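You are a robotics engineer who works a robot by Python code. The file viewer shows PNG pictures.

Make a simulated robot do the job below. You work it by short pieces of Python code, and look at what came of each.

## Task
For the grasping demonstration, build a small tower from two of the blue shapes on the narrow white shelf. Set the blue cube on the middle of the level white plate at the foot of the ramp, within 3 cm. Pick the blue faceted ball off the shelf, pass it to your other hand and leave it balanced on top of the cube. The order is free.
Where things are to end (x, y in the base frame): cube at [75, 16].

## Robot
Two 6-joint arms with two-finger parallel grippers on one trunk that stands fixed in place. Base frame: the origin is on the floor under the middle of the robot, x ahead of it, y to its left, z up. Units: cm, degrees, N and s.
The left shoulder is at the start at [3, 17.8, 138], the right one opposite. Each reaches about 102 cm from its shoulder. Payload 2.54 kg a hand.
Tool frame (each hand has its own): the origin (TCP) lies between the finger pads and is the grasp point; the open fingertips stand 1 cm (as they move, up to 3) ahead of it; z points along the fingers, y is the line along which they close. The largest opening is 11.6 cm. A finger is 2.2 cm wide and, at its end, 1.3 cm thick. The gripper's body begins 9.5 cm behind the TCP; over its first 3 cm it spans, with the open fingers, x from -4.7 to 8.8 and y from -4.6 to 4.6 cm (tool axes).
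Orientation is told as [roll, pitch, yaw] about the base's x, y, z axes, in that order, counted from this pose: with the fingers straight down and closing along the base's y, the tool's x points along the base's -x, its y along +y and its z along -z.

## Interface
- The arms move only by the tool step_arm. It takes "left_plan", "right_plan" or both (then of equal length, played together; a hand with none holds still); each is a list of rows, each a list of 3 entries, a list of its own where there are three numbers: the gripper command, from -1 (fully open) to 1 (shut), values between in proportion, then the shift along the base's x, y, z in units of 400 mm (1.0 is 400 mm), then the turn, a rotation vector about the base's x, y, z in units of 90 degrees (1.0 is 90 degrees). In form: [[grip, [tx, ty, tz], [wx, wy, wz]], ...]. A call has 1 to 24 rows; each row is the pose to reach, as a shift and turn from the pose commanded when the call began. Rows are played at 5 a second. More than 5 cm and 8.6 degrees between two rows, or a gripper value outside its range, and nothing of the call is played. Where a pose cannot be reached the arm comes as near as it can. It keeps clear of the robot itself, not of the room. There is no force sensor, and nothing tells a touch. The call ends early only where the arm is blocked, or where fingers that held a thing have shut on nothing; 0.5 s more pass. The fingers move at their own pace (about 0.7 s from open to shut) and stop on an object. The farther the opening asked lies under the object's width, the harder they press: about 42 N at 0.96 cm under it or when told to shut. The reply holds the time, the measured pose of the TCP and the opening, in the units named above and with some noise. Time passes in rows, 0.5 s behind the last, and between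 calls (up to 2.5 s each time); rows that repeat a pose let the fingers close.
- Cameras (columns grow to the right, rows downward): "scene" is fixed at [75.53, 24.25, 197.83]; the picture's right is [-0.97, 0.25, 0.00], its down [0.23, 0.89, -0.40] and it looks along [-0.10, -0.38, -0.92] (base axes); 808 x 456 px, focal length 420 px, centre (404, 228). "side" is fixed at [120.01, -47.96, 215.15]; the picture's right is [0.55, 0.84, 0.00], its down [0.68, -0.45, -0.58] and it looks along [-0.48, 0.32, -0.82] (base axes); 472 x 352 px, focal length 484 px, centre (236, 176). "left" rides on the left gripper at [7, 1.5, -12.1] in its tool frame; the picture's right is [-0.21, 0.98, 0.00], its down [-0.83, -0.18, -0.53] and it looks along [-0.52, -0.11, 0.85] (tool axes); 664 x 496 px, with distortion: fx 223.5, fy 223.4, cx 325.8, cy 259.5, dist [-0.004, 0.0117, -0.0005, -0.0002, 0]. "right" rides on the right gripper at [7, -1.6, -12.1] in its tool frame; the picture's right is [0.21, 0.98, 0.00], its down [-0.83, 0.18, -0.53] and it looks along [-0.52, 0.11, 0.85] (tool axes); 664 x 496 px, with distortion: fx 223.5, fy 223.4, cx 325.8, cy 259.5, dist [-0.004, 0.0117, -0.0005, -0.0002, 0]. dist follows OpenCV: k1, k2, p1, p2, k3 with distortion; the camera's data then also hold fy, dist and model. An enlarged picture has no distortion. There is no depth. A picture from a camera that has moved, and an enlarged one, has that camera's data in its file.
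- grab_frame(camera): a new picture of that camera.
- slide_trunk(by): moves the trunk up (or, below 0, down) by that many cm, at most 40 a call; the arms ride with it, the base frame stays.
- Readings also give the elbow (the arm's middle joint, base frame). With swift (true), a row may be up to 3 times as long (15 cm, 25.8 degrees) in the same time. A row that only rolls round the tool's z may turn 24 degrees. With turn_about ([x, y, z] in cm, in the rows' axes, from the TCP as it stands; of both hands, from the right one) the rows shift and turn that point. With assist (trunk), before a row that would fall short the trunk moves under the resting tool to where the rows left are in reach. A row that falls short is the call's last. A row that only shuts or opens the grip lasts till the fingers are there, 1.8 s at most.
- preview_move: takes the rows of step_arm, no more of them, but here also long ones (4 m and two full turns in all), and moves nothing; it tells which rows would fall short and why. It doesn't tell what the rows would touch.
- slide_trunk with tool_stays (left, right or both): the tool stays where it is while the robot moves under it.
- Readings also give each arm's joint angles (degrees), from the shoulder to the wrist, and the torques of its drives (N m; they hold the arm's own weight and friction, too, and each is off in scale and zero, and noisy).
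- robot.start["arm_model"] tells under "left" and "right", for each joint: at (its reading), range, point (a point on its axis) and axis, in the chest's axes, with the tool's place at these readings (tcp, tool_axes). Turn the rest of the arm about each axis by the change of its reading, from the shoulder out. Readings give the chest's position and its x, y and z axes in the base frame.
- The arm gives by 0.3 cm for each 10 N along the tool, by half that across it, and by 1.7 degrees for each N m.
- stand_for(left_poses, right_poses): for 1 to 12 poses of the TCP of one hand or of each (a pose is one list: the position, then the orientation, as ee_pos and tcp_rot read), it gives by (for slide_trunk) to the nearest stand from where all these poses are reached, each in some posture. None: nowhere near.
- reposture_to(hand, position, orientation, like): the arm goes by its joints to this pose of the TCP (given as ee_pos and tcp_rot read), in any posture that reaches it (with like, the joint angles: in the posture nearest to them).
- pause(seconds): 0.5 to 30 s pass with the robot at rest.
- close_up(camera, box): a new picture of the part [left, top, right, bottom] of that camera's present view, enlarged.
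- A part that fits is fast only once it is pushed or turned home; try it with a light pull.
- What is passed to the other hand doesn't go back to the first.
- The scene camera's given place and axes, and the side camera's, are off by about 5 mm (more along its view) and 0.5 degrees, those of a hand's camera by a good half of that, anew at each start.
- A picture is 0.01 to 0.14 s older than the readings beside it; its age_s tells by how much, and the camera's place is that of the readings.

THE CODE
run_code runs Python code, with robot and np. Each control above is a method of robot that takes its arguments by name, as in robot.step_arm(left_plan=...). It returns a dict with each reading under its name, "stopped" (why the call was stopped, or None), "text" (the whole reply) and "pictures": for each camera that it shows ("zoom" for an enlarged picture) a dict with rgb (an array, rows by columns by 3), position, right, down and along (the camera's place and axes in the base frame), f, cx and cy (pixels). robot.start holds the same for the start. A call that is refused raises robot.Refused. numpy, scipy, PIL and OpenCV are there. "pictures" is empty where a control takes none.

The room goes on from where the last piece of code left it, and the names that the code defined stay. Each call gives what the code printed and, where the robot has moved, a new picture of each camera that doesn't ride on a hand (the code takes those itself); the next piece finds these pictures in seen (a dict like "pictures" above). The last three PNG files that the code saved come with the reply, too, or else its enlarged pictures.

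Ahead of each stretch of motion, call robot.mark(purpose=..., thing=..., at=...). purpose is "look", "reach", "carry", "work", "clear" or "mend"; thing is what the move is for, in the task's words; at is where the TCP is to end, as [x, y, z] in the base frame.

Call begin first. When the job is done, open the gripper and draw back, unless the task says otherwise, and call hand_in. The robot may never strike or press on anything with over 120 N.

Request:
begin()

```text
The code runs in /workdir/runs/start0.
clock: 0.0
left_ee_pos: [46.58, 4.85, 138.63]
left_tcp_rot: [0.0, 0.0, 0.1]
left_gripper_width: 11.61
left_joint angles: [-16.6, 6.5, 0.0, 107.5, 0.0, 89.9, 16.6]
left_joint torques: [-0.43, -12.5, -0.05, -11.15, 0.13, 0.19, 0.11]
left_elbow: [6.61, 16.95, 173.05]
right_ee_pos: [37.43, -21.14, 134.93]
right_tcp_rot: [0.1, 0.1, 0.0]
right_gripper_width: 11.59
right_joint angles: [5.5, -8.7, 0.0, 114.2, 0.0, 89.9, -5.5]
right_joint torques: [0.45, -11.44, -0.66, -14.98, -0.13, -0.07, -0.13]
right_elbow: [-2.23, -17.22, 172.9]
trunk travel left (down, up): [-42.8, 11.2]
chest position: [0.23, -0.07, 137.83]
chest axes: [[1.0, -0.0002, -0.0019], [0.0002, 1.0, 0.0004], [0.0019, -0.0004, 1.0]]
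at 0 s; pictures: scene, side
```

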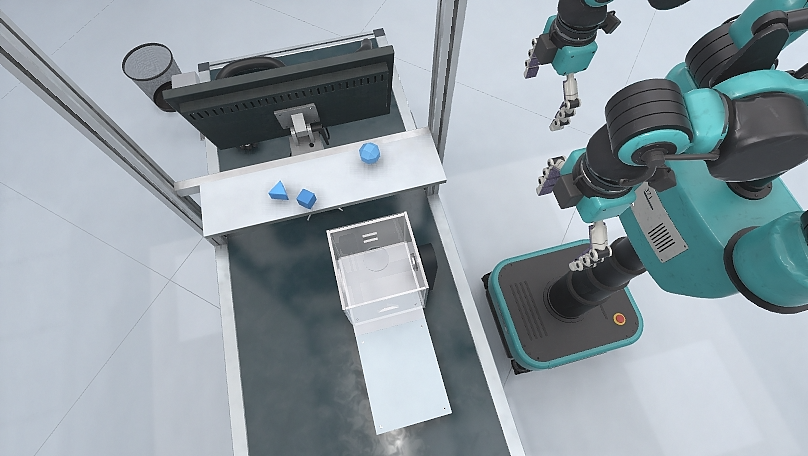

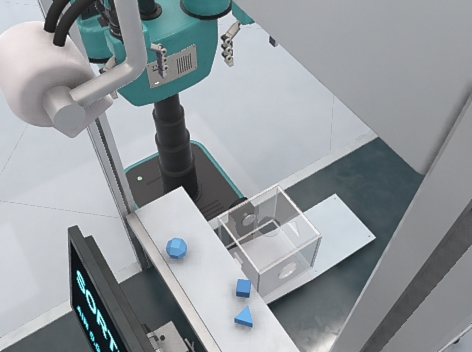

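```python
from PIL import Image
import json
print({k:(v if k!='pictures' else None) for k,v in robot.start.items()})
for k,p in robot.start['pictures'].items():
    print(k,{a:b for a,b in p.items() if a!='rgb'})
def save(p,name):
    Image.fromarray(np.asarray(p['rgb']).astype(np.uint8)).save(name)
r=robot.close_up(camera='scene',box=[250,125,400,225]); zs1=r['pictures']['zoom']; print(r['text'])
print({a:b for a,b in zs1.items() if a!='rgb'}, zs1['rgb'].shape)
r=robot.close_up(camera='side',box=[150,220,290,340]); zd1=r['pictures']['zoom']
print({a:b for a,b in zd1.items() if a!='rgb'}, zd1['rgb'].shape)
save(zs1,'a.png');save(zd1,'b.png')
```

```text
{'stopped': None, 'text': 'clock: 0.0\nleft_ee_pos: [46.58, 4.85, 138.63]\nleft_tcp_rot: [0.0, 0.0, 0.1]\nleft_gripper_width: 11.61\nleft_joint angles: [-16.6, 6.5, 0.0, 107.5, 0.0, 89.9, 16.6]\nleft_joint torques: [-0.43, -12.5, -0.05, -11.15, 0.13, 0.19, 0.11]\nleft_elbow: [6.61, 16.95, 173.05]\nright_ee_pos: [37.43, -21.14, 134.93]\nright_tcp_rot: [0.1, 0.1, 0.0]\nright_gripper_width: 11.59\nright_joint angles: [5.5, -8.7, 0.0, 114.2, 0.0, 89.9, -5.5]\nright_joint torques: [0.45, -11.44, -0.66, -14.98, -0.13, -0.07, -0.13]\nright_elbow: [-2.23, -17.22, 172.9]\ntrunk travel left (down, up): [-42.8, 11.2]\nchest position: [0.23, -0.07, 137.83]\nchest axes: [[1.0, -0.0002, -0.0019], [0.0002, 1.0, 0.0004], [0.0019, -0.0004, 1.0]]', 'clock': 0.0, 'left_ee_pos': [46.58, 4.85, 138.63], 'left_tcp_rot': [0.0, 0.0, 0.1], 'left_gripper_width': 11.61, 'left_joint angles': [-16.6, 6.5, 0.0, 107.5, 0.0, 89.9, 16.6], 'left_joint torques': [-0.43, -12.5, -0.05, -11.15, 0.13, 0.19, 0.11], 'left_elbow': [6.61, 16.95, 173.05], 'right_ee_pos': [37.43, -21.14, 134.93], 'right_tcp_rot': [0.1, 0.1, 0.0], 'right_gripper_width': 11.59, 'right_joint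 angles': [5.5, -8.7, 0.0, 114.2, 0.0, 89.9, -5.5], 'right_joint torques': [0.45, -11.44, -0.66, -14.98, -0.13, -0.07, -0.13], 'right_elbow': [-2.23, -17.22, 172.9], 'trunk travel left (down, up)': [-42.8, 11.2], 'chest position': [0.23, -0.07, 137.83], 'chest axes': [[1.0, -0.0002, -0.0019], [0.0002, 1.0, 0.0004], [0.0019, -0.0004, 1.0]], 'pictures': None, 'arm_model': {'left': {'at': [-16.59, 6.5, 0.0, 107.45, -0.02, 89.94, 16.58], 'range': [[-129.0, 129.0], [-52.0, 84.0], [0.0, 0.0], [28.0, 167.0], [-164.0, 164.0], [-115.0, 115.0], [-172.0, 172.0]], 'point': [[2.76, 17.86, -16.24], [2.73, 17.86, 0.13], [3.86, 17.52, 10.67], [6.5, 16.73, 35.27], [36.36, 7.84, 25.54], [45.95, 4.98, 25.56], [45.97, 4.98, 19.06]], 'axis': [[-0.0019, 0.0004, 1.0], [0.0, 0.0, 0.0], [0.0, 0.0, 0.0], [0.0, 0.0, 0.0], [-0.9584, 0.2855, -0.0019], [0.2855, 0.9584, 0.0005], [-0.003, 0.0003, 1.0]], 'slides': [False, False, False, False, False, False, False], 'tcp': [46.02, 4.98, 1.06], 'tool_axes': [[-1.0, 0.0001, -0.003], [0.0001, 1.0, -0.0003], [0.003, -0.0003, -1.0]]}, 'right': {'at': [5.52, -8.73, 0.0, 114.2, 0.0, 89.95, -5.51], 'range': [[-129.0, 129.0], [-52.0, 84.0], [0.0, 0.0], [28.0, 167.0], [-164.0, 164.0], [-115.0, 115.0], [-172.0, 172.0]], 'point': [[2.76, -17.77, -16.23], [2.73, -17.76, 0.14], [1.11, -17.6, 10.63], [-2.67, -17.23, 35.08], [26.98, -20.11, 21.76], [36.94, -21.07, 21.78], [36.96, -21.07, 15.28]], 'axis': [[0.0019, -0.0004, -1.0], [0.0, 0.0, 0.0], [0.0, 0.0, 0.0], [0.0, 0.0, 0.0], [0.9954, -0.0963, 0.0019], [0.0963, 0.9954, -0.0001], [0.0029, -0.0004, -1.0]], 'slides': [False, False, False, False, False, False, False], 'tcp': [37.01, -21.08, -2.72], 'tool_axes': [[-1.0, 0.0003, -0.0029], [0.0003, 1.0, -0.0004], [0.0029, -0.0004, -1.0]]}}}
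scene {'position': array([ 75.53,  24.25, 197.83]), 'right': array([-0.9683,  0.2497,  0.    ]), 'down': array([ 0.2292,  0.8887, -0.3971]), 'along': array([-0.0992, -0.3845, -0.9178]), 'f': 419.5, 'cx': 404.0, 'cy': 228.0, 'age_s': 0.105}
right {'position': array([ 30.41, -22.82, 146.94]), 'right': array([-2.145e-01,  9.767e-01, -2.000e-04]), 'down': array([0.8263, 0.1816, 0.5332]), 'along': array([ 0.5209,  0.1142, -0.8459]), 'f': 223.5, 'cx': 325.8, 'cy': 259.5, 'fy': 223.4, 'dist': array([-0.004 ,  0.0117, -0.0005, -0.0002,  0.    ]), 'model': 'radial', 'age_s': 0.096}
left {'position': array([ 39.6 ,   6.38, 150.72]), 'right': array([0.215 , 0.9766, 0.0014]), 'down': array([ 0.8256, -0.1825,  0.5339]), 'along': array([ 0.5217, -0.1136, -0.8455]), 'f': 223.5, 'cx': 325.8, 'cy': 259.5, 'fy': 223.4, 'dist': array([-0.004 ,  0.0117, -0.0005, -0.0002,  0.    ]), 'model': 'radial', 'age_s': 0.085}
side {'position': array([120.01, -47.96, 215.15]), 'right': array([0.5493, 0.8356, 0.    ]), 'down': array([ 0.6812, -0.4478, -0.5792]), 'along': array([-0.484 ,  0.3181, -0.8152]), 'f': 483.6, 'cx': 236.0, 'cy': 176.0, 'age_s': 0.103}
4.56 times; it has an f, cx and cy of its own
{'position': array([ 75.53,  24.25, 197.83]), 'right': array([-0.9683,  0.2497,  0.    ]), 'down': array([ 0.2292,  0.8887, -0.3971]), 'along': array([-0.0992, -0.3845, -0.9178]), 'f': 1912.7, 'cx': 764.2, 'cy': 469.7, 'age_s': 0.105} (456, 808, 3)
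{'position': array([120.01, -47.96, 215.15]), 'right': array([0.5493, 0.8356, 0.    ]), 'down': array([ 0.6812, -0.4478, -0.5792]), 'along': array([-0.484 ,  0.3181, -0.8152]), 'f': 1418.4, 'cx': 282.9, 'cy': -129.1, 'age_s': 0.103} (352, 472, 3)
at 0 s; pictures: a.png, b.png
```

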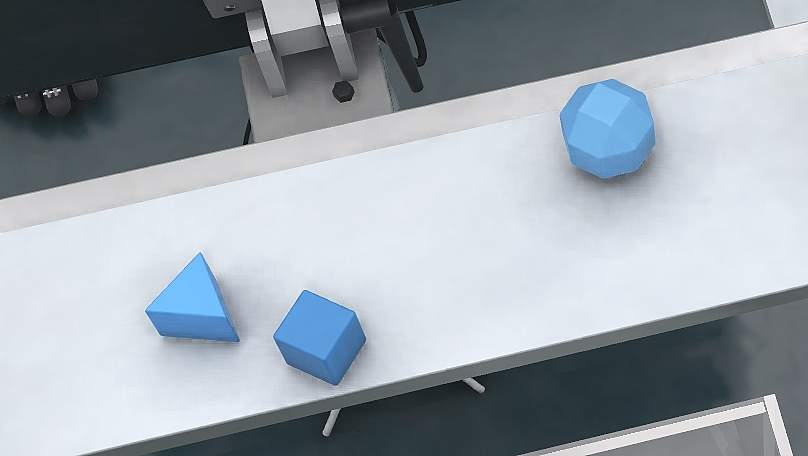

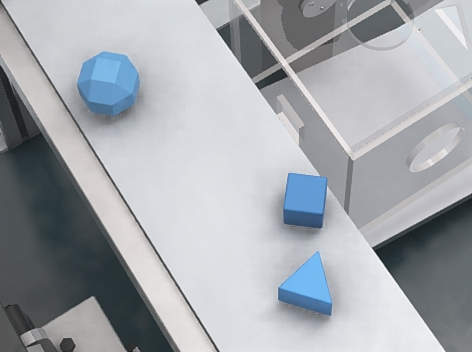

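```python
P0=robot.start['pictures']
save(P0['left'],'a.png');save(P0['right'],'b.png')
r=robot.close_up(camera='scene',box=[230,200,560,450]); zs2=r['pictures']['zoom']; save(zs2,'c.png')
```

```text
at 0 s; pictures: a.png, b.png, c.png
```

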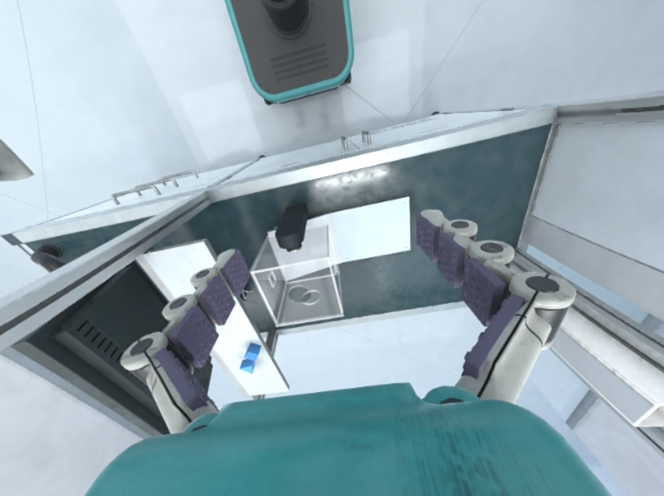

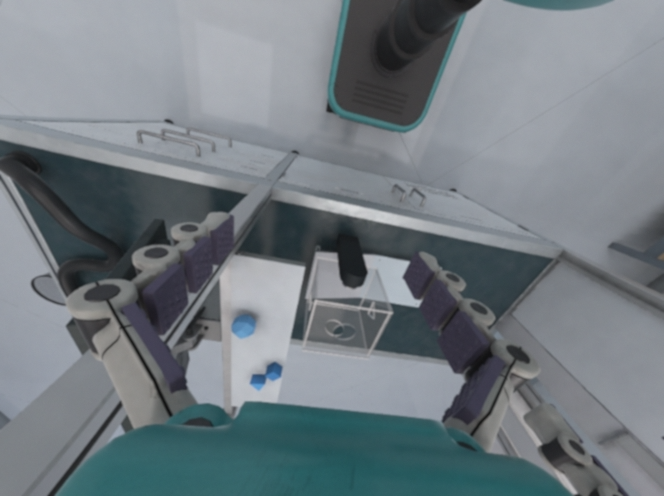

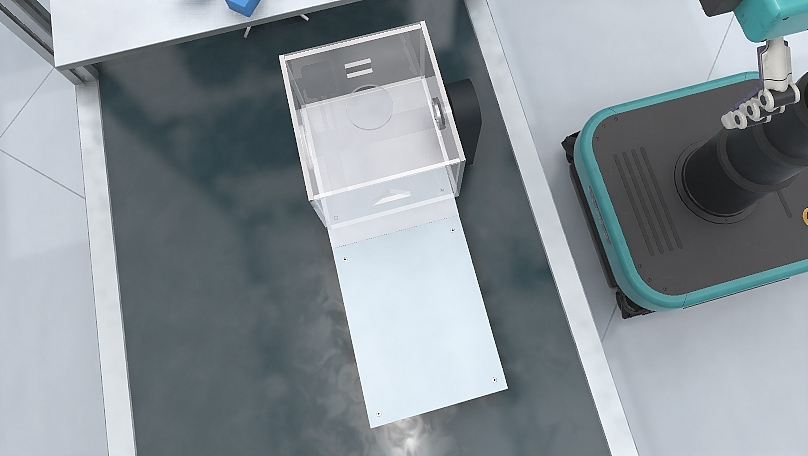

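```python
import cv2
def ray(p,u,v):
    if 'dist' in p and p.get('dist') is not None:
        K=np.array([[p['f'],0,p['cx']],[0,p.get('fy',p['f']),p['cy']],[0,0,1]])
        xy=cv2.undistortPoints(np.array([[[u,v]]],float),K,np.array(p['dist'],float))[0,0]
    else: xy=((u-p['cx'])/p['f'],(v-p['cy'])/p['f'])
    d=np.array(p['along'])+xy[0]*np.array(p['right'])+xy[1]*np.array(p['down'])
    return np.array(p['position'],float),d/np.linalg.norm(d)
def tri(*obs):
    A=np.zeros((3,3));b=np.zeros(3);R=[ray(*o) for o in obs]
    for o,d in R:
        M=np.eye(3)-np.outer(d,d);A+=M;b+=M@o
    X=np.linalg.solve(A,b)
    return X.round(2),[round(float(np.linalg.norm(np.cross(X-o,d))),2) for o,d in R]
def onz(p,u,v,z):
    o,d=ray(p,u,v);return (o+d*(z-o[2])/d[2]).round(2)
def proj(p,X):
    X=np.array(X,float)-p['position']; z=X@p['along']; x=X@p['right']/z;y=X@p['down']/z
    if p.get('dist') is not None:
        k1,k2,p1,p2,k3=p['dist'];r2=x*x+y*y;s=1+k1*r2+k2*r2*r2+k3*r2**3
        x,y=x*s+2*p1*x*y+p2*(r2+2*x*x),y*s+p1*(r2+2*y*y)+2*p2*x*y
    return np.array([p['cx']+p['f']*x,p['cy']+p.get('fy',p['f'])*y]).T
print('ball',tri((zs1,607.5,128.5),(zd1,108.5,83.5)))
# cube top corners
cs=[(305,290),(355,311),(325,359),(274,337)]
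cd=[(283,200),(288,174),(327,176),(324,205)]
for a in cs:
    print([tri((zs1,*a),(zd1,*b)) for b in cd])
print('wedge')
for a in [(201,253),(222,316),(146,311)]:
    print([tri((zs1,*a),(zd1,*b)) for b in [(319,251),(331,303),(279,288)]])
S=P0['scene'];D=P0['side']
print('plate',tri((zs2,507,388),(D,336,193.5)),tri((zs2,370.5,428),(D,376,237)))
print('boxtop',tri((zs2,421,21),(D,216,220)),tri((zs2,465,160),(D,278,184)),tri((zs2,309,200),(D,322,235)),tri((zs2,280,56),(D,260,273)))
print('shelf',tri((S,446,180),(D,182,186)),tri((S,428,128),(D,128,214)))
r=robot.close_up(camera='side',box=[200,170,400,320]); zd2=r['pictures']['zoom']; save(zd2,'a.png')
r=robot.close_up(camera='right',box=[200,280,320,410]); zr1=r['pictures']['zoom']; save(zr1,'b.png')
r=robot.close_up(camera='left',box=[230,170,440,340]); zl1=r['pictures']['zoom']; save(zl1,'c.png')
```

```text
ball (array([ 69.59, -31.39, 114.13]), [0.08, 0.08])
[(array([ 85.87, -25.35, 115.26]), [0.16, 0.16]), (array([ 85.37, -24.28, 117.34]), [0.45, 0.45]), (array([ 86.3 , -22.83, 118.51]), [0.83, 0.83]), (array([ 86.93, -23.9 , 116.36]), [1.24, 1.24])]
[(array([ 84.42, -24.93, 112.41]), [0.36, 0.36]), (array([ 83.94, -23.84, 114.61]), [0.05, 0.05]), (array([ 84.92, -22.36, 115.92]), [1.35, 1.35]), (array([ 85.53, -23.43, 113.67]), [1.79, 1.79])]
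[(array([ 85.31, -24.05, 111.33]), [1.03, 1.03]), (array([ 84.8 , -22.97, 113.61]), [1.3, 1.3]), (array([ 85.76, -21.51, 114.78]), [0.04, 0.04]), (array([ 86.39, -22.59, 112.41]), [0.44, 0.44])]
[(array([ 86.78, -24.5 , 114.38]), [1.51, 1.51]), (array([ 86.25, -23.44, 116.53]), [1.76, 1.76]), (array([ 87.15, -22.02, 117.55]), [0.46, 0.46]), (array([ 87.8 , -23.08, 115.31]), [0.07, 0.07])]
wedge
[(array([ 90.68, -26.34, 118.2 ]), [0.67, 0.67]), (array([ 92.29, -27.61, 115.21]), [1.9, 1.9]), (array([ 90.84, -29.15, 114.4 ]), [0.02, 0.02])]
[(array([ 90.25, -25.23, 114.63]), [0.02, 0.02]), (array([ 91.9 , -26.52, 111.31]), [1.23, 1.23]), (array([ 90.39, -28.07, 110.55]), [0.73, 0.73])]
[(array([ 92.19, -25.32, 117.64]), [1.21, 1.21]), (array([ 93.85, -26.6 , 114.39]), [0.05, 0.05]), (array([ 92.43, -28.06, 113.93]), [1.95, 1.95])]
plate (array([64.23, 28.15, 80.85]), [0.28, 0.28]) (array([83.72, 28.21, 80.66]), [0.12, 0.12])
boxtop (array([ 64.65, -17.8 , 107.26]), [0.07, 0.07]) (array([ 64.39,   1.87, 107.71]), [0.27, 0.27]) (array([ 83.33,   1.88, 108.01]), [0.01, 0.01]) (array([ 83.3 , -17.03, 108.36]), [0.0, 0.0])
shelf (array([ 53.7 , -21.1 , 111.99]), [0.05, 0.05]) (array([ 53.72, -36.42, 112.02]), [0.01, 0.01])
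at 0 s; pictures: a.png, b.png, c.png
```

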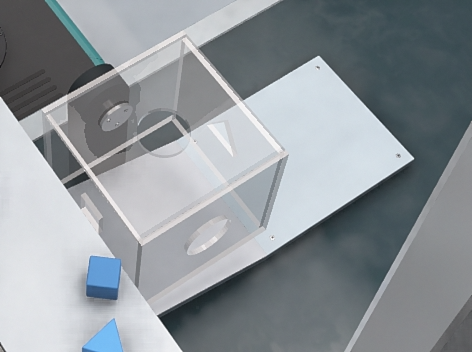

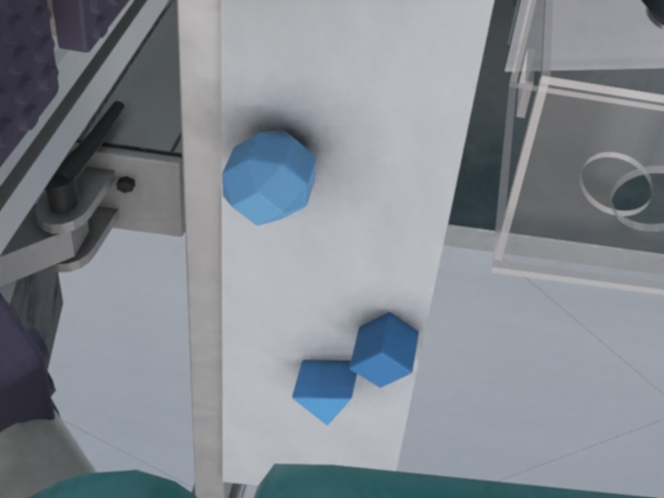

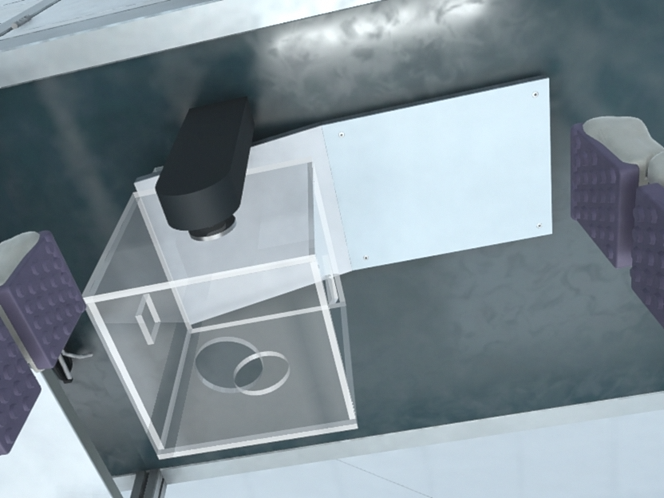

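```python
def zoom(cam,u,v,w,h):
    return robot.close_up(camera=cam,box=[u-w/2,v-h/2,u+w/2,v+h/2])['pictures']['zoom']
def crop(p,u,v,r,s):
    # returns a virtual picture: crop about (u,v), radius r, scaled s
    u=int(round(u));v=int(round(v))
    M=np.array([[s,0,-(u-r)*s+(s-1)/2],[0,s,-(v-r)*s+(s-1)/2]],float)
    im=cv2.warpAffine(np.asarray(p['rgb']).astype(np.uint8),M,(int(2*r*s),int(2*r*s)),flags=cv2.INTER_CUBIC)
    q=dict(p);q['rgb']=im;q['f']=p['f']*s
    if 'fy' in p:q['fy']=p['fy']*s
    q['cx']=(p['cx']-(u-r))*s;q['cy']=(p['cy']-(v-r))*s
    return q
bs=zoom('scene',369,153,134,76); bd=zoom('side',176,248,78,58); br=zoom('right',244,326,110,82)
B0=np.array([69.59,-31.39,114.13])
for p in (bs,bd,br): print(p['f'],p['cx'],p['cy'],proj(p,B0))
cbs=crop(bs,*proj(bs,B0),80,5);cbd=crop(bd,*proj(bd,B0),80,5);cbr=crop(br,332,248,100,4)
save(cbs,'a.png');save(cbd,'b.png');save(cbr,'c.png')
```

```text
2516.7 614.0 678.0 [406.61718244 230.4204954 ]
2926.1 599.1 -259.7 [237.3442566  177.66814954]
1349.9 825.5 -153.3 [345.7849876  227.88392004]
at 0 s; pictures: a.png, b.png, c.png
```

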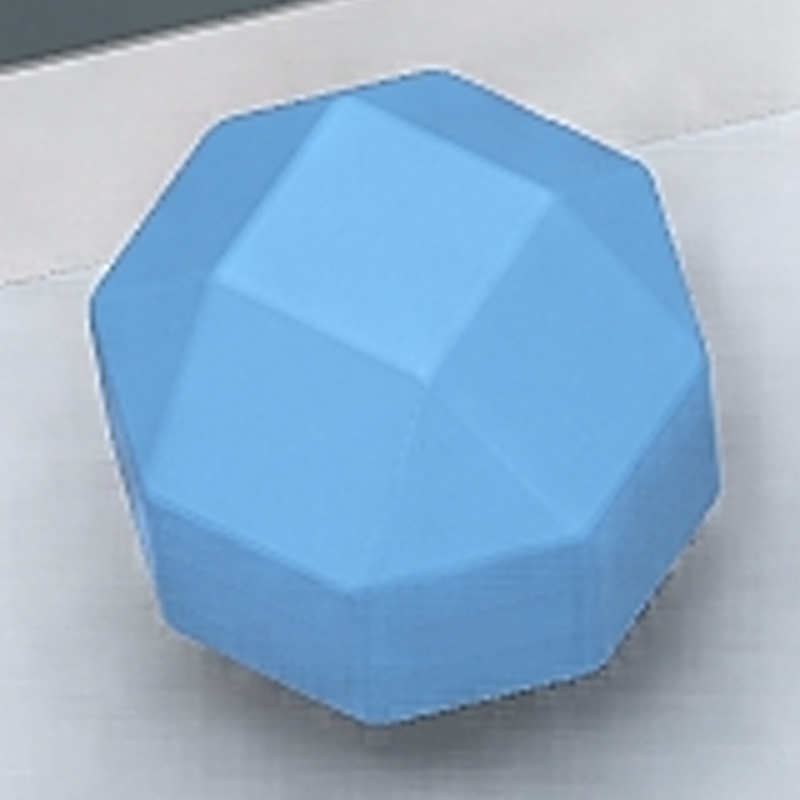

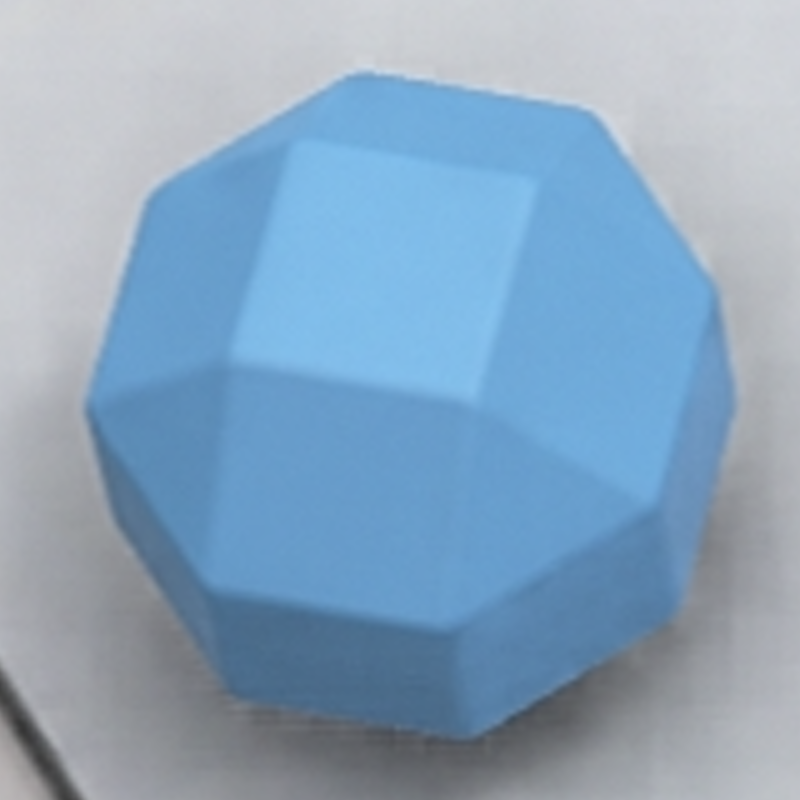

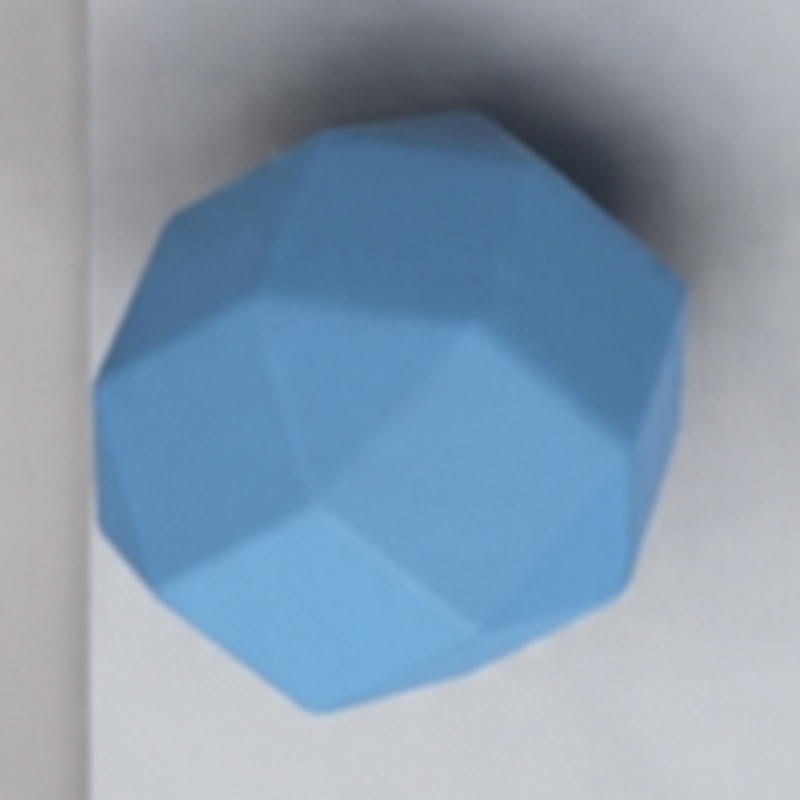

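```python
from scipy.spatial.transform import Rotation as Rot, Slerp
from scipy.optimize import least_squares
import itertools
k=1+np.sqrt(2)
RV=np.array(sorted({tuple(np.array(p)*s) for p in set(itertools.permutations((1,1,k))) for s in itertools.product((1,-1),repeat=3)}))/(2*k)
CV=np.array(list(itertools.product((.5,-.5),repeat=3)))
def Rz(a):return Rot.from_euler('z',a,degrees=True).as_matrix()
def Ry(a):return Rot.from_euler('y',a,degrees=True).as_matrix()
def Rx(a):return Rot.from_euler('x',a,degrees=True).as_matrix()
def fit(V,obs,c0,w0,yaws=range(0,90,10),fixw=False):
    best=None
    for y0 in yaws:
        def res(x):
            X=x[:3]+(V*(w0 if fixw else x[4]))@Rz(x[3]).T;out=[]
            for p,pts in obs:
                uv=proj(p,X);dd=np.linalg.norm(x[:3]-p['position'])/p['f']
                for q in pts:
                    e=uv-np.array(q);out+=list(e[np.argmin((e**2).sum(1))]*dd)
            return np.array(out)
        s=least_squares(res,[*c0,y0,w0])
        if best is None or s.cost<best.cost:best=s
    return best.x.round(2),round(float(np.sqrt(np.mean(best.fun**2))),3)
o1=(cbs,[(342,93),(553,193),(428,383),(213,281),(438,66),(648,166),(709,349),(588,539),(357,593),(146,489),(88,300),(218,121),(722,490),(602,670),(377,727),(165,627)])
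o2=(cbd,[(293,141),(539,180),(477,402),(229,363),(356,69),(595,108),(718,288),(657,512),(455,631),(209,590),(84,407),(150,194),(738,403),(682,611),(474,739),(230,696)])
o3=(cbr,[(318,503),(478,630),(317,717),(158,594),(256,297),(480,322),(634,450),(630,592),(690,290),(474,108),(320,130),(170,215),(94,382)])
print(fit(RV,[o1,o2],B0,4.7));print(fit(RV,[o1,o2,o3],B0,4.7))
for o in (o1,o2,o3):print(fit(RV,[o],B0,4.2,fixw=True))
C0=np.array([85.8,-23.4,113.5])
cs=zoom('scene',*proj(S,C0),134,76); cd=zoom('side',*proj(D,C0),78,58); cr=zoom('right',*proj(P0['right'],C0),110,82)
ccs=crop(cs,*proj(cs,C0),80,5);ccd=crop(cd,*proj(cd,C0),80,5);ccr=crop(cr,332,248,100,4)
save(ccs,'a.png');save(ccd,'b.png');save(ccr,'c.png')
```

```text
(array([ 69.59, -31.37, 114.12,  46.89,   4.51]), 0.075)
(array([ 69.79, -31.41, 114.67,  48.05,   4.48]), 0.231)
(array([ 69.93, -27.55, 119.95,  46.86,   4.2 ]), 0.03)
(array([ 72.89, -32.39, 120.56,  46.28,   4.2 ]), 0.024)
(array([ 67.8 , -31.17, 116.55,  46.36,   4.2 ]), 0.023)
at 0 s; pictures: a.png, b.png, c.png
```

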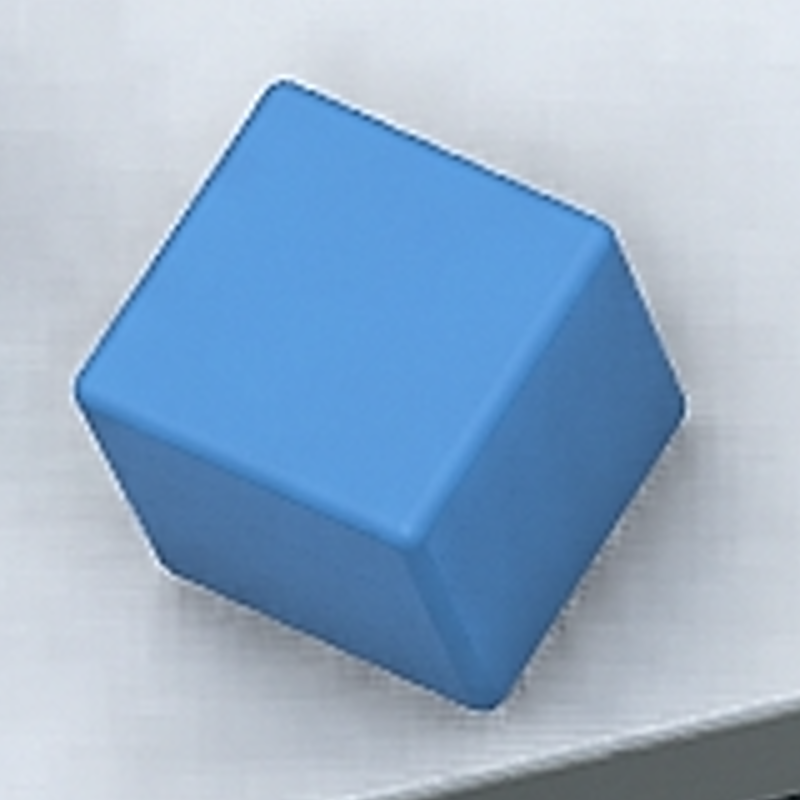

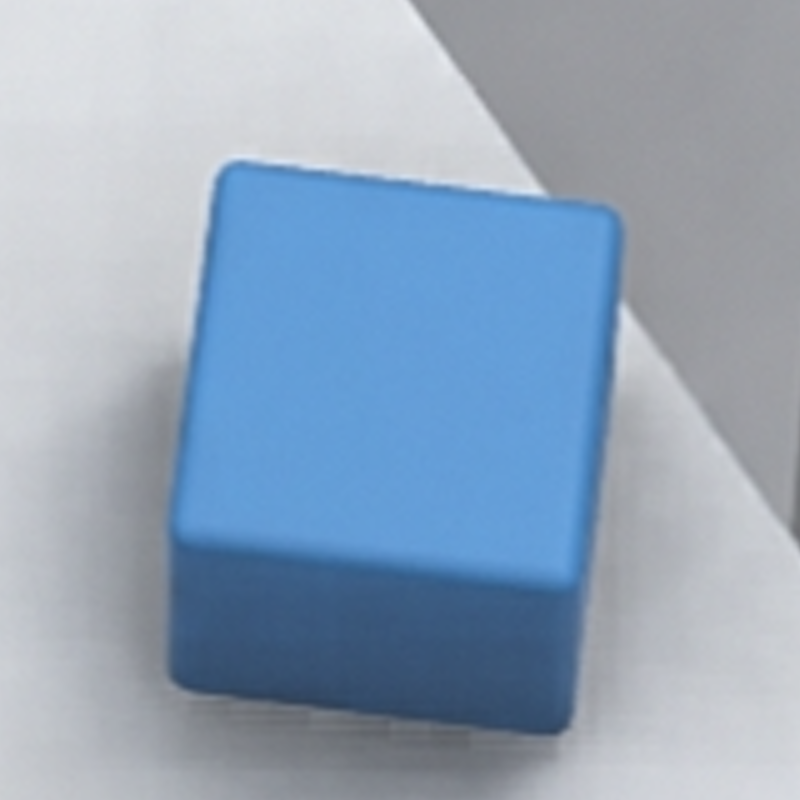

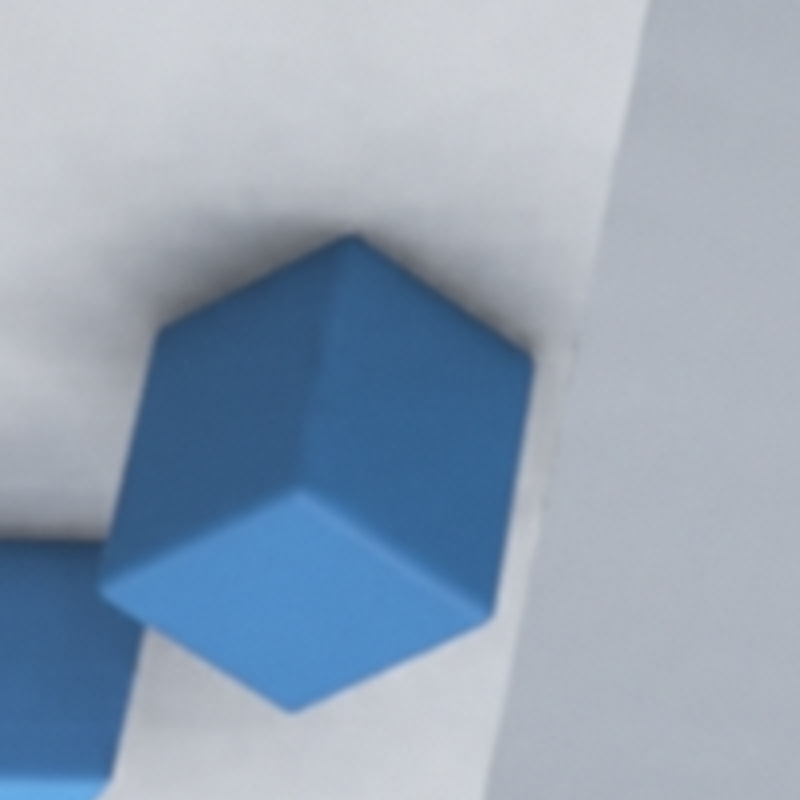

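```python
q1=(ccs,[(277,72),(614,220),(414,549),(68,390),(692,408),(490,720),(166,572)])
q2=(ccd,[(218,156),(629,205),(582,590),(168,540),(168,690),(572,740)])
q3=(ccr,[(300,488),(496,617),(291,718),(96,588),(157,327),(352,230),(538,352)])
print(fit(CV,[q1,q2],C0,3));print(fit(CV,[q1,q2,q3],C0,3))
for o in (q1,q2,q3):print(fit(CV,[o],C0,3.0,fixw=True))
w1=robot.close_up(camera='scene',box=[130,0,530,260])['pictures']['zoom'];save(w1,'a.png')
save(crop(D,236,176,236,2.2),'b.png')
w3=robot.close_up(camera='right',box=[0,170,400,496])['pictures']['zoom'];save(w3,'c.png')
```

```text
(array([ 85.97, -23.58, 113.21,  49.82,   2.97]), 0.032)
(array([ 86.12, -23.73, 113.91, -39.19,   2.95]), 0.299)
(array([ 86.08, -24.22, 112.12,  49.95,   3.  ]), 0.023)
(array([ 85.72, -23.36, 112.36,  49.35,   3.  ]), 0.018)
(array([ 30.41, -22.82, 146.94,  44.08,   3.  ]), 0.0)
at 0 s; pictures: a.png, b.png, c.png
```

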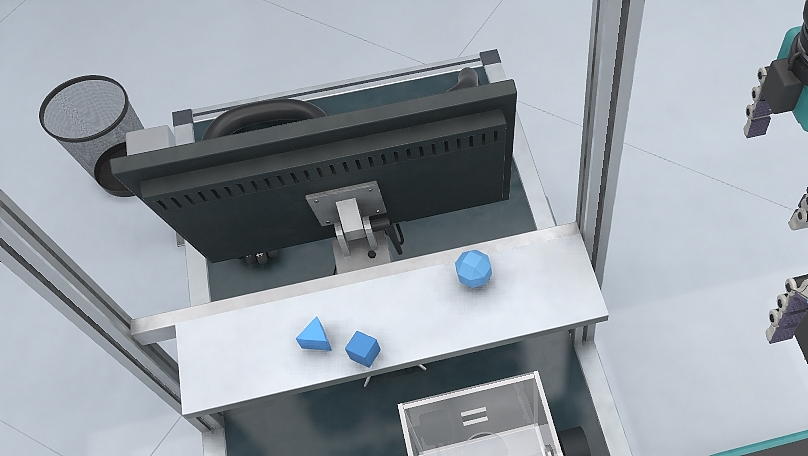

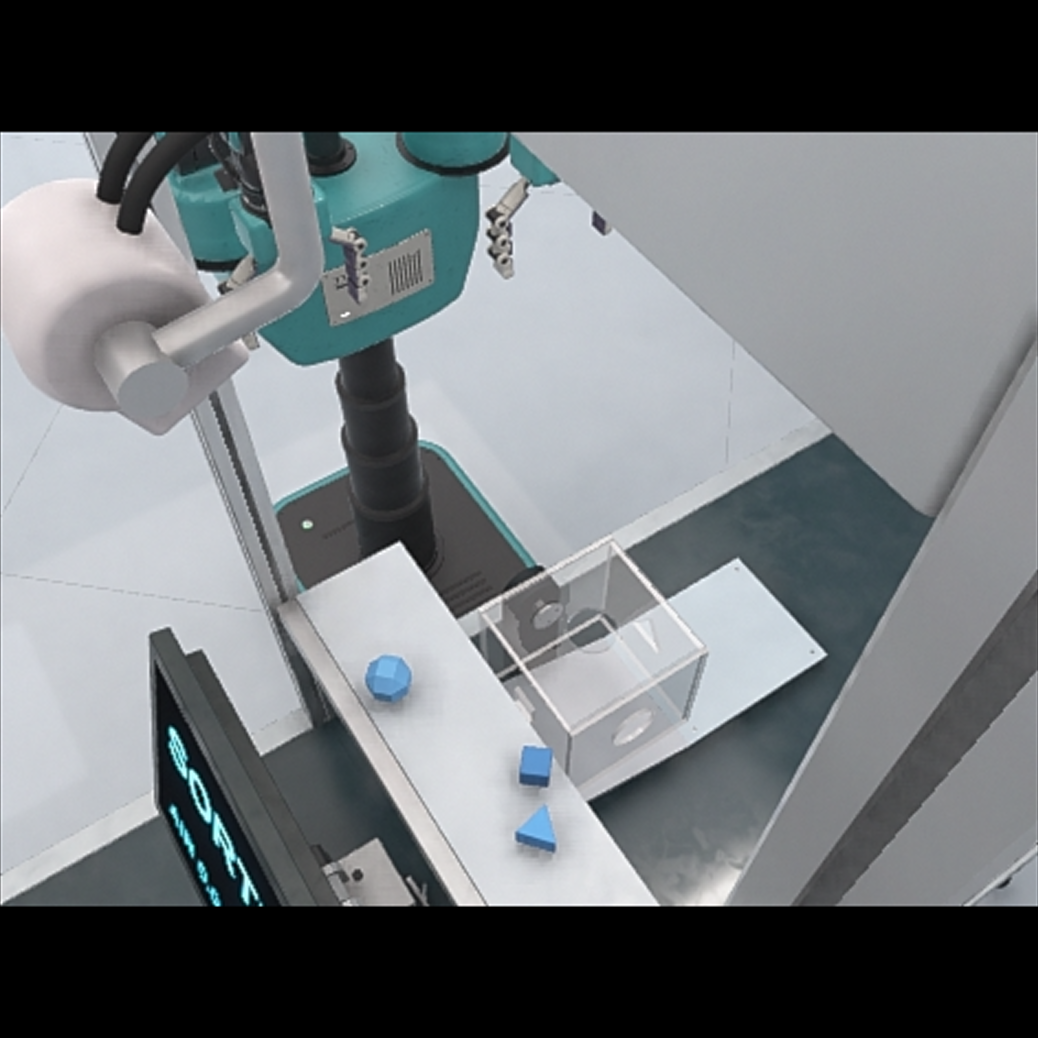

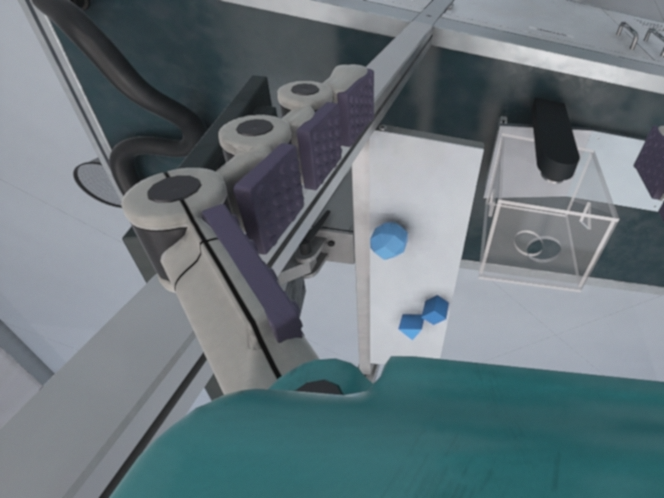

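```python
R0=np.diag([-1.,1,-1])
def ori(yaw,tilt): return Rz(yaw)@Ry(-tilt)@R0
def rpy(R): return Rot.from_matrix(R@R0.T).as_euler('xyz',degrees=True)
def Rof(e): return Rot.from_euler('xyz',e,degrees=True).as_matrix()@R0
for t in (35,40,45,50):
    R=ori(-40.3,t);p=np.array([86,-23.6,113.6])-1.9*R[:,2]
    R2=ori(-15,t);p2=np.array([75,16,82.5])-1.9*R2[:,2]
    a=[*p,*rpy(R)];b=[*p2,*rpy(R2)]
    a=[float(x) for x in a];b=[float(x) for x in b]
    print(t,'L',robot.stand_for(left_poses=[a])['text'],'|',robot.stand_for(left_poses=[a,b])['text'])
fl1=robot.close_up(camera='left',box=[100,220,300,440])['pictures']['zoom'];save(fl1,'a.png')
fl2=robot.close_up(camera='left',box=[390,190,600,410])['pictures']['zoom'];save(fl2,'b.png')
g=robot.close_up(camera='scene',box=[480,0,740,290])['pictures']['zoom'];save(crop(g,404,228,228,2),'c.png')
```

```text
35 L by: None | by: None
40 L by: None | by: None
45 L by: None | by: None
50 L by: 0.0 | by: None
at 0 s; pictures: scene, side, a.png, b.png, c.png
```

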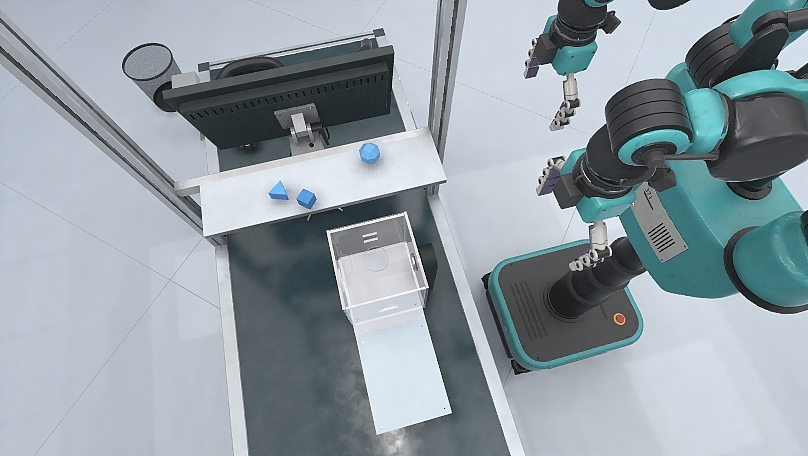

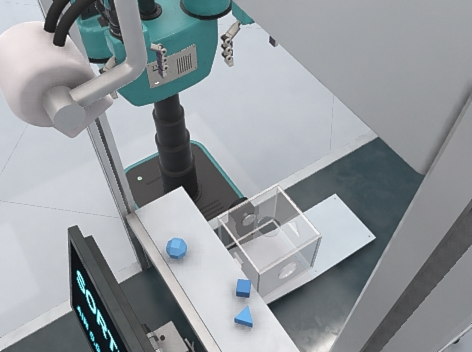

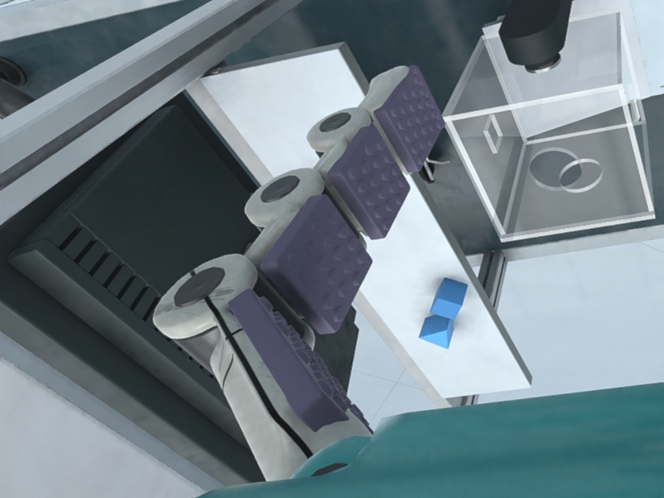

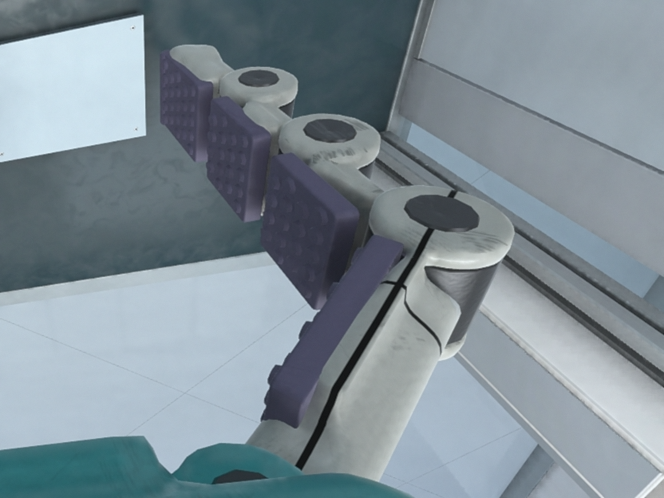

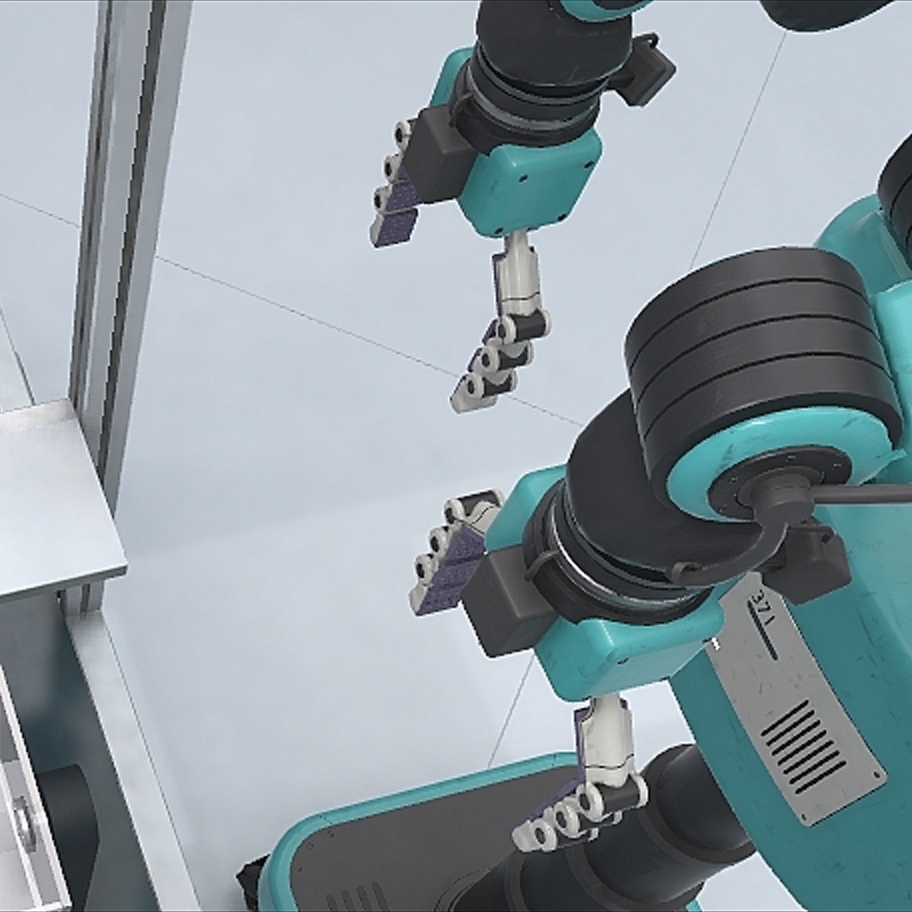

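```python
st=robot.start
def pose(r,h): return np.array(r[h+'_ee_pos'],float),Rof(r[h+'_tcp_rot'])
def ontool(p,u,v,T,axis,val):
    o,d=ray(p,u,v);o=T[1].T@(o-T[0]);d=T[1].T@d
    return (o+d*(val-o[axis])/d[axis]).round(2)
TL=pose(st,'left')
print('finger -y',[ontool(fl1,*q,TL,1,-5.8) for q in [(417,65),(445,122),(416,173),(384,113),(372,125),(410,187),(384,238),(340,170),(325,195),(372,262),(336,333),(275,265)]])
print('finger +y',[ontool(fl2,*q,TL,1,5.8) for q in [(161,51),(160,118),(196,162),(200,85),(215,98),(206,173),(243,221),(253,137),(271,156),(261,240),(312,309),(337,215)]])
print('joints',[ontool(fl2,*q,TL,0,1.2) for q in [(258,78),(329,130),(442,213)]],[ontool(fl1,*q,TL,0,1.2) for q in [(335,122),(280,188),(198,285)]],ontool(fl2,243,482,TL,0,1.8))
def L(p,R): return [float(x) for x in (*p,*rpy(R))]
for t in (20,25,30,35):
    R=ori(-40.3,t);p=np.array([86,-23.6,113.6])-1.9*R[:,2]
    out=[robot.stand_for(right_poses=[L(p,R)])['text']]
    for yw in (-15,0,15):
        R2=ori(yw,t);p2=np.array([75,16,82.5])-1.9*R2[:,2]
        out.append((yw,robot.stand_for(right_poses=[L(p2,R2)])['text'],robot.stand_for(right_poses=[L(p,R),L(p2,R2)])['text']))
    print(t,out)
for t in (48,50,53,56):
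    R=ori(-40.3,t);p=np.array([86,-23.6,113.6])-1.9*R[:,2]
    out=[robot.stand_for(left_poses=[L(p,R)])['text']]
    for yw in (-40,-15):
        R2=ori(yw,t);p2=np.array([75,16,82.5])-1.9*R2[:,2]
        out.append((yw,robot.stand_for(left_poses=[L(p2,R2)])['text'],robot.stand_for(left_poses=[L(p,R),L(p2,R2)])['text']))
    print(t,out)
```

```text
finger -y [array([ 0.98, -5.8 ,  1.07]), array([-1.16, -5.8 ,  1.06]), array([-1.  , -5.8 , -1.54]), array([ 1.01, -5.8 , -1.46]), array([ 1.11, -5.8 , -2.11]), array([-1.03, -5.8 , -2.06]), array([-0.99, -5.8 , -3.83]), array([ 1.14, -5.8 , -3.78]), array([ 1.09, -5.8 , -4.5 ]), array([-0.98, -5.8 , -4.53]), array([-0.96, -5.8 , -6.24]), array([ 1.14, -5.8 , -6.26])]
finger +y [array([1.21, 5.8 , 0.55]), array([-0.87,  5.8 ,  0.65]), array([-0.73,  5.8 , -1.86]), array([ 1.36,  5.8 , -1.91]), array([ 1.4 ,  5.8 , -2.66]), array([-0.66,  5.8 , -2.43]), array([-0.64,  5.8 , -4.19]), array([ 1.38,  5.8 , -4.22]), array([ 1.36,  5.8 , -4.84]), array([-0.53,  5.8 , -4.87]), array([-0.57,  5.8 , -6.49]), array([ 1.47,  5.8 , -6.55])]
joints [array([ 1.2 ,  7.07, -1.82]), array([ 1.2 ,  7.14, -4.18]), array([ 1.2 ,  7.21, -6.57])] [array([ 1.2 , -6.9 , -1.78]), array([ 1.2 , -6.98, -4.13]), array([ 1.2 , -7.08, -6.5 ])] [ 1.8   2.97 -9.88]
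20 ['by: None', (-15, 'by: -20.0', 'by: None'), (0, 'by: -20.0', 'by: None'), (15, 'by: None', 'by: None')]
25 ['by: None', (-15, 'by: -20.0', 'by: None'), (0, 'by: -20.0', 'by: None'), (15, 'by: None', 'by: None')]
30 ['by: 0.0', (-15, 'by: None', 'by: None'), (0, 'by: -20.0', 'by: None'), (15, 'by: -20.0', 'by: None')]
35 ['by: 0.0', (-15, 'by: None', 'by: None'), (0, 'by: -20.0', 'by: -20.0'), (15, 'by: -20.0', 'by: -20.0')]
48 ['by: -10.0', (-40, 'by: -20.0', 'by: None'), (-15, 'by: -10.0', 'by: -10.0')]
50 ['by: 0.0', (-40, 'by: -20.0', 'by: None'), (-15, 'by: -20.0', 'by: None')]
53 ['by: 0.0', (-40, 'by: -20.0', 'by: -20.0'), (-15, 'by: -20.0', 'by: -20.0')]
56 ['by: 0.0', (-40, 'by: -20.0', 'by: -20.0'), (-15, 'by: -20.0', 'by: -20.0')]
at 0 s; pictures: scene, side
```

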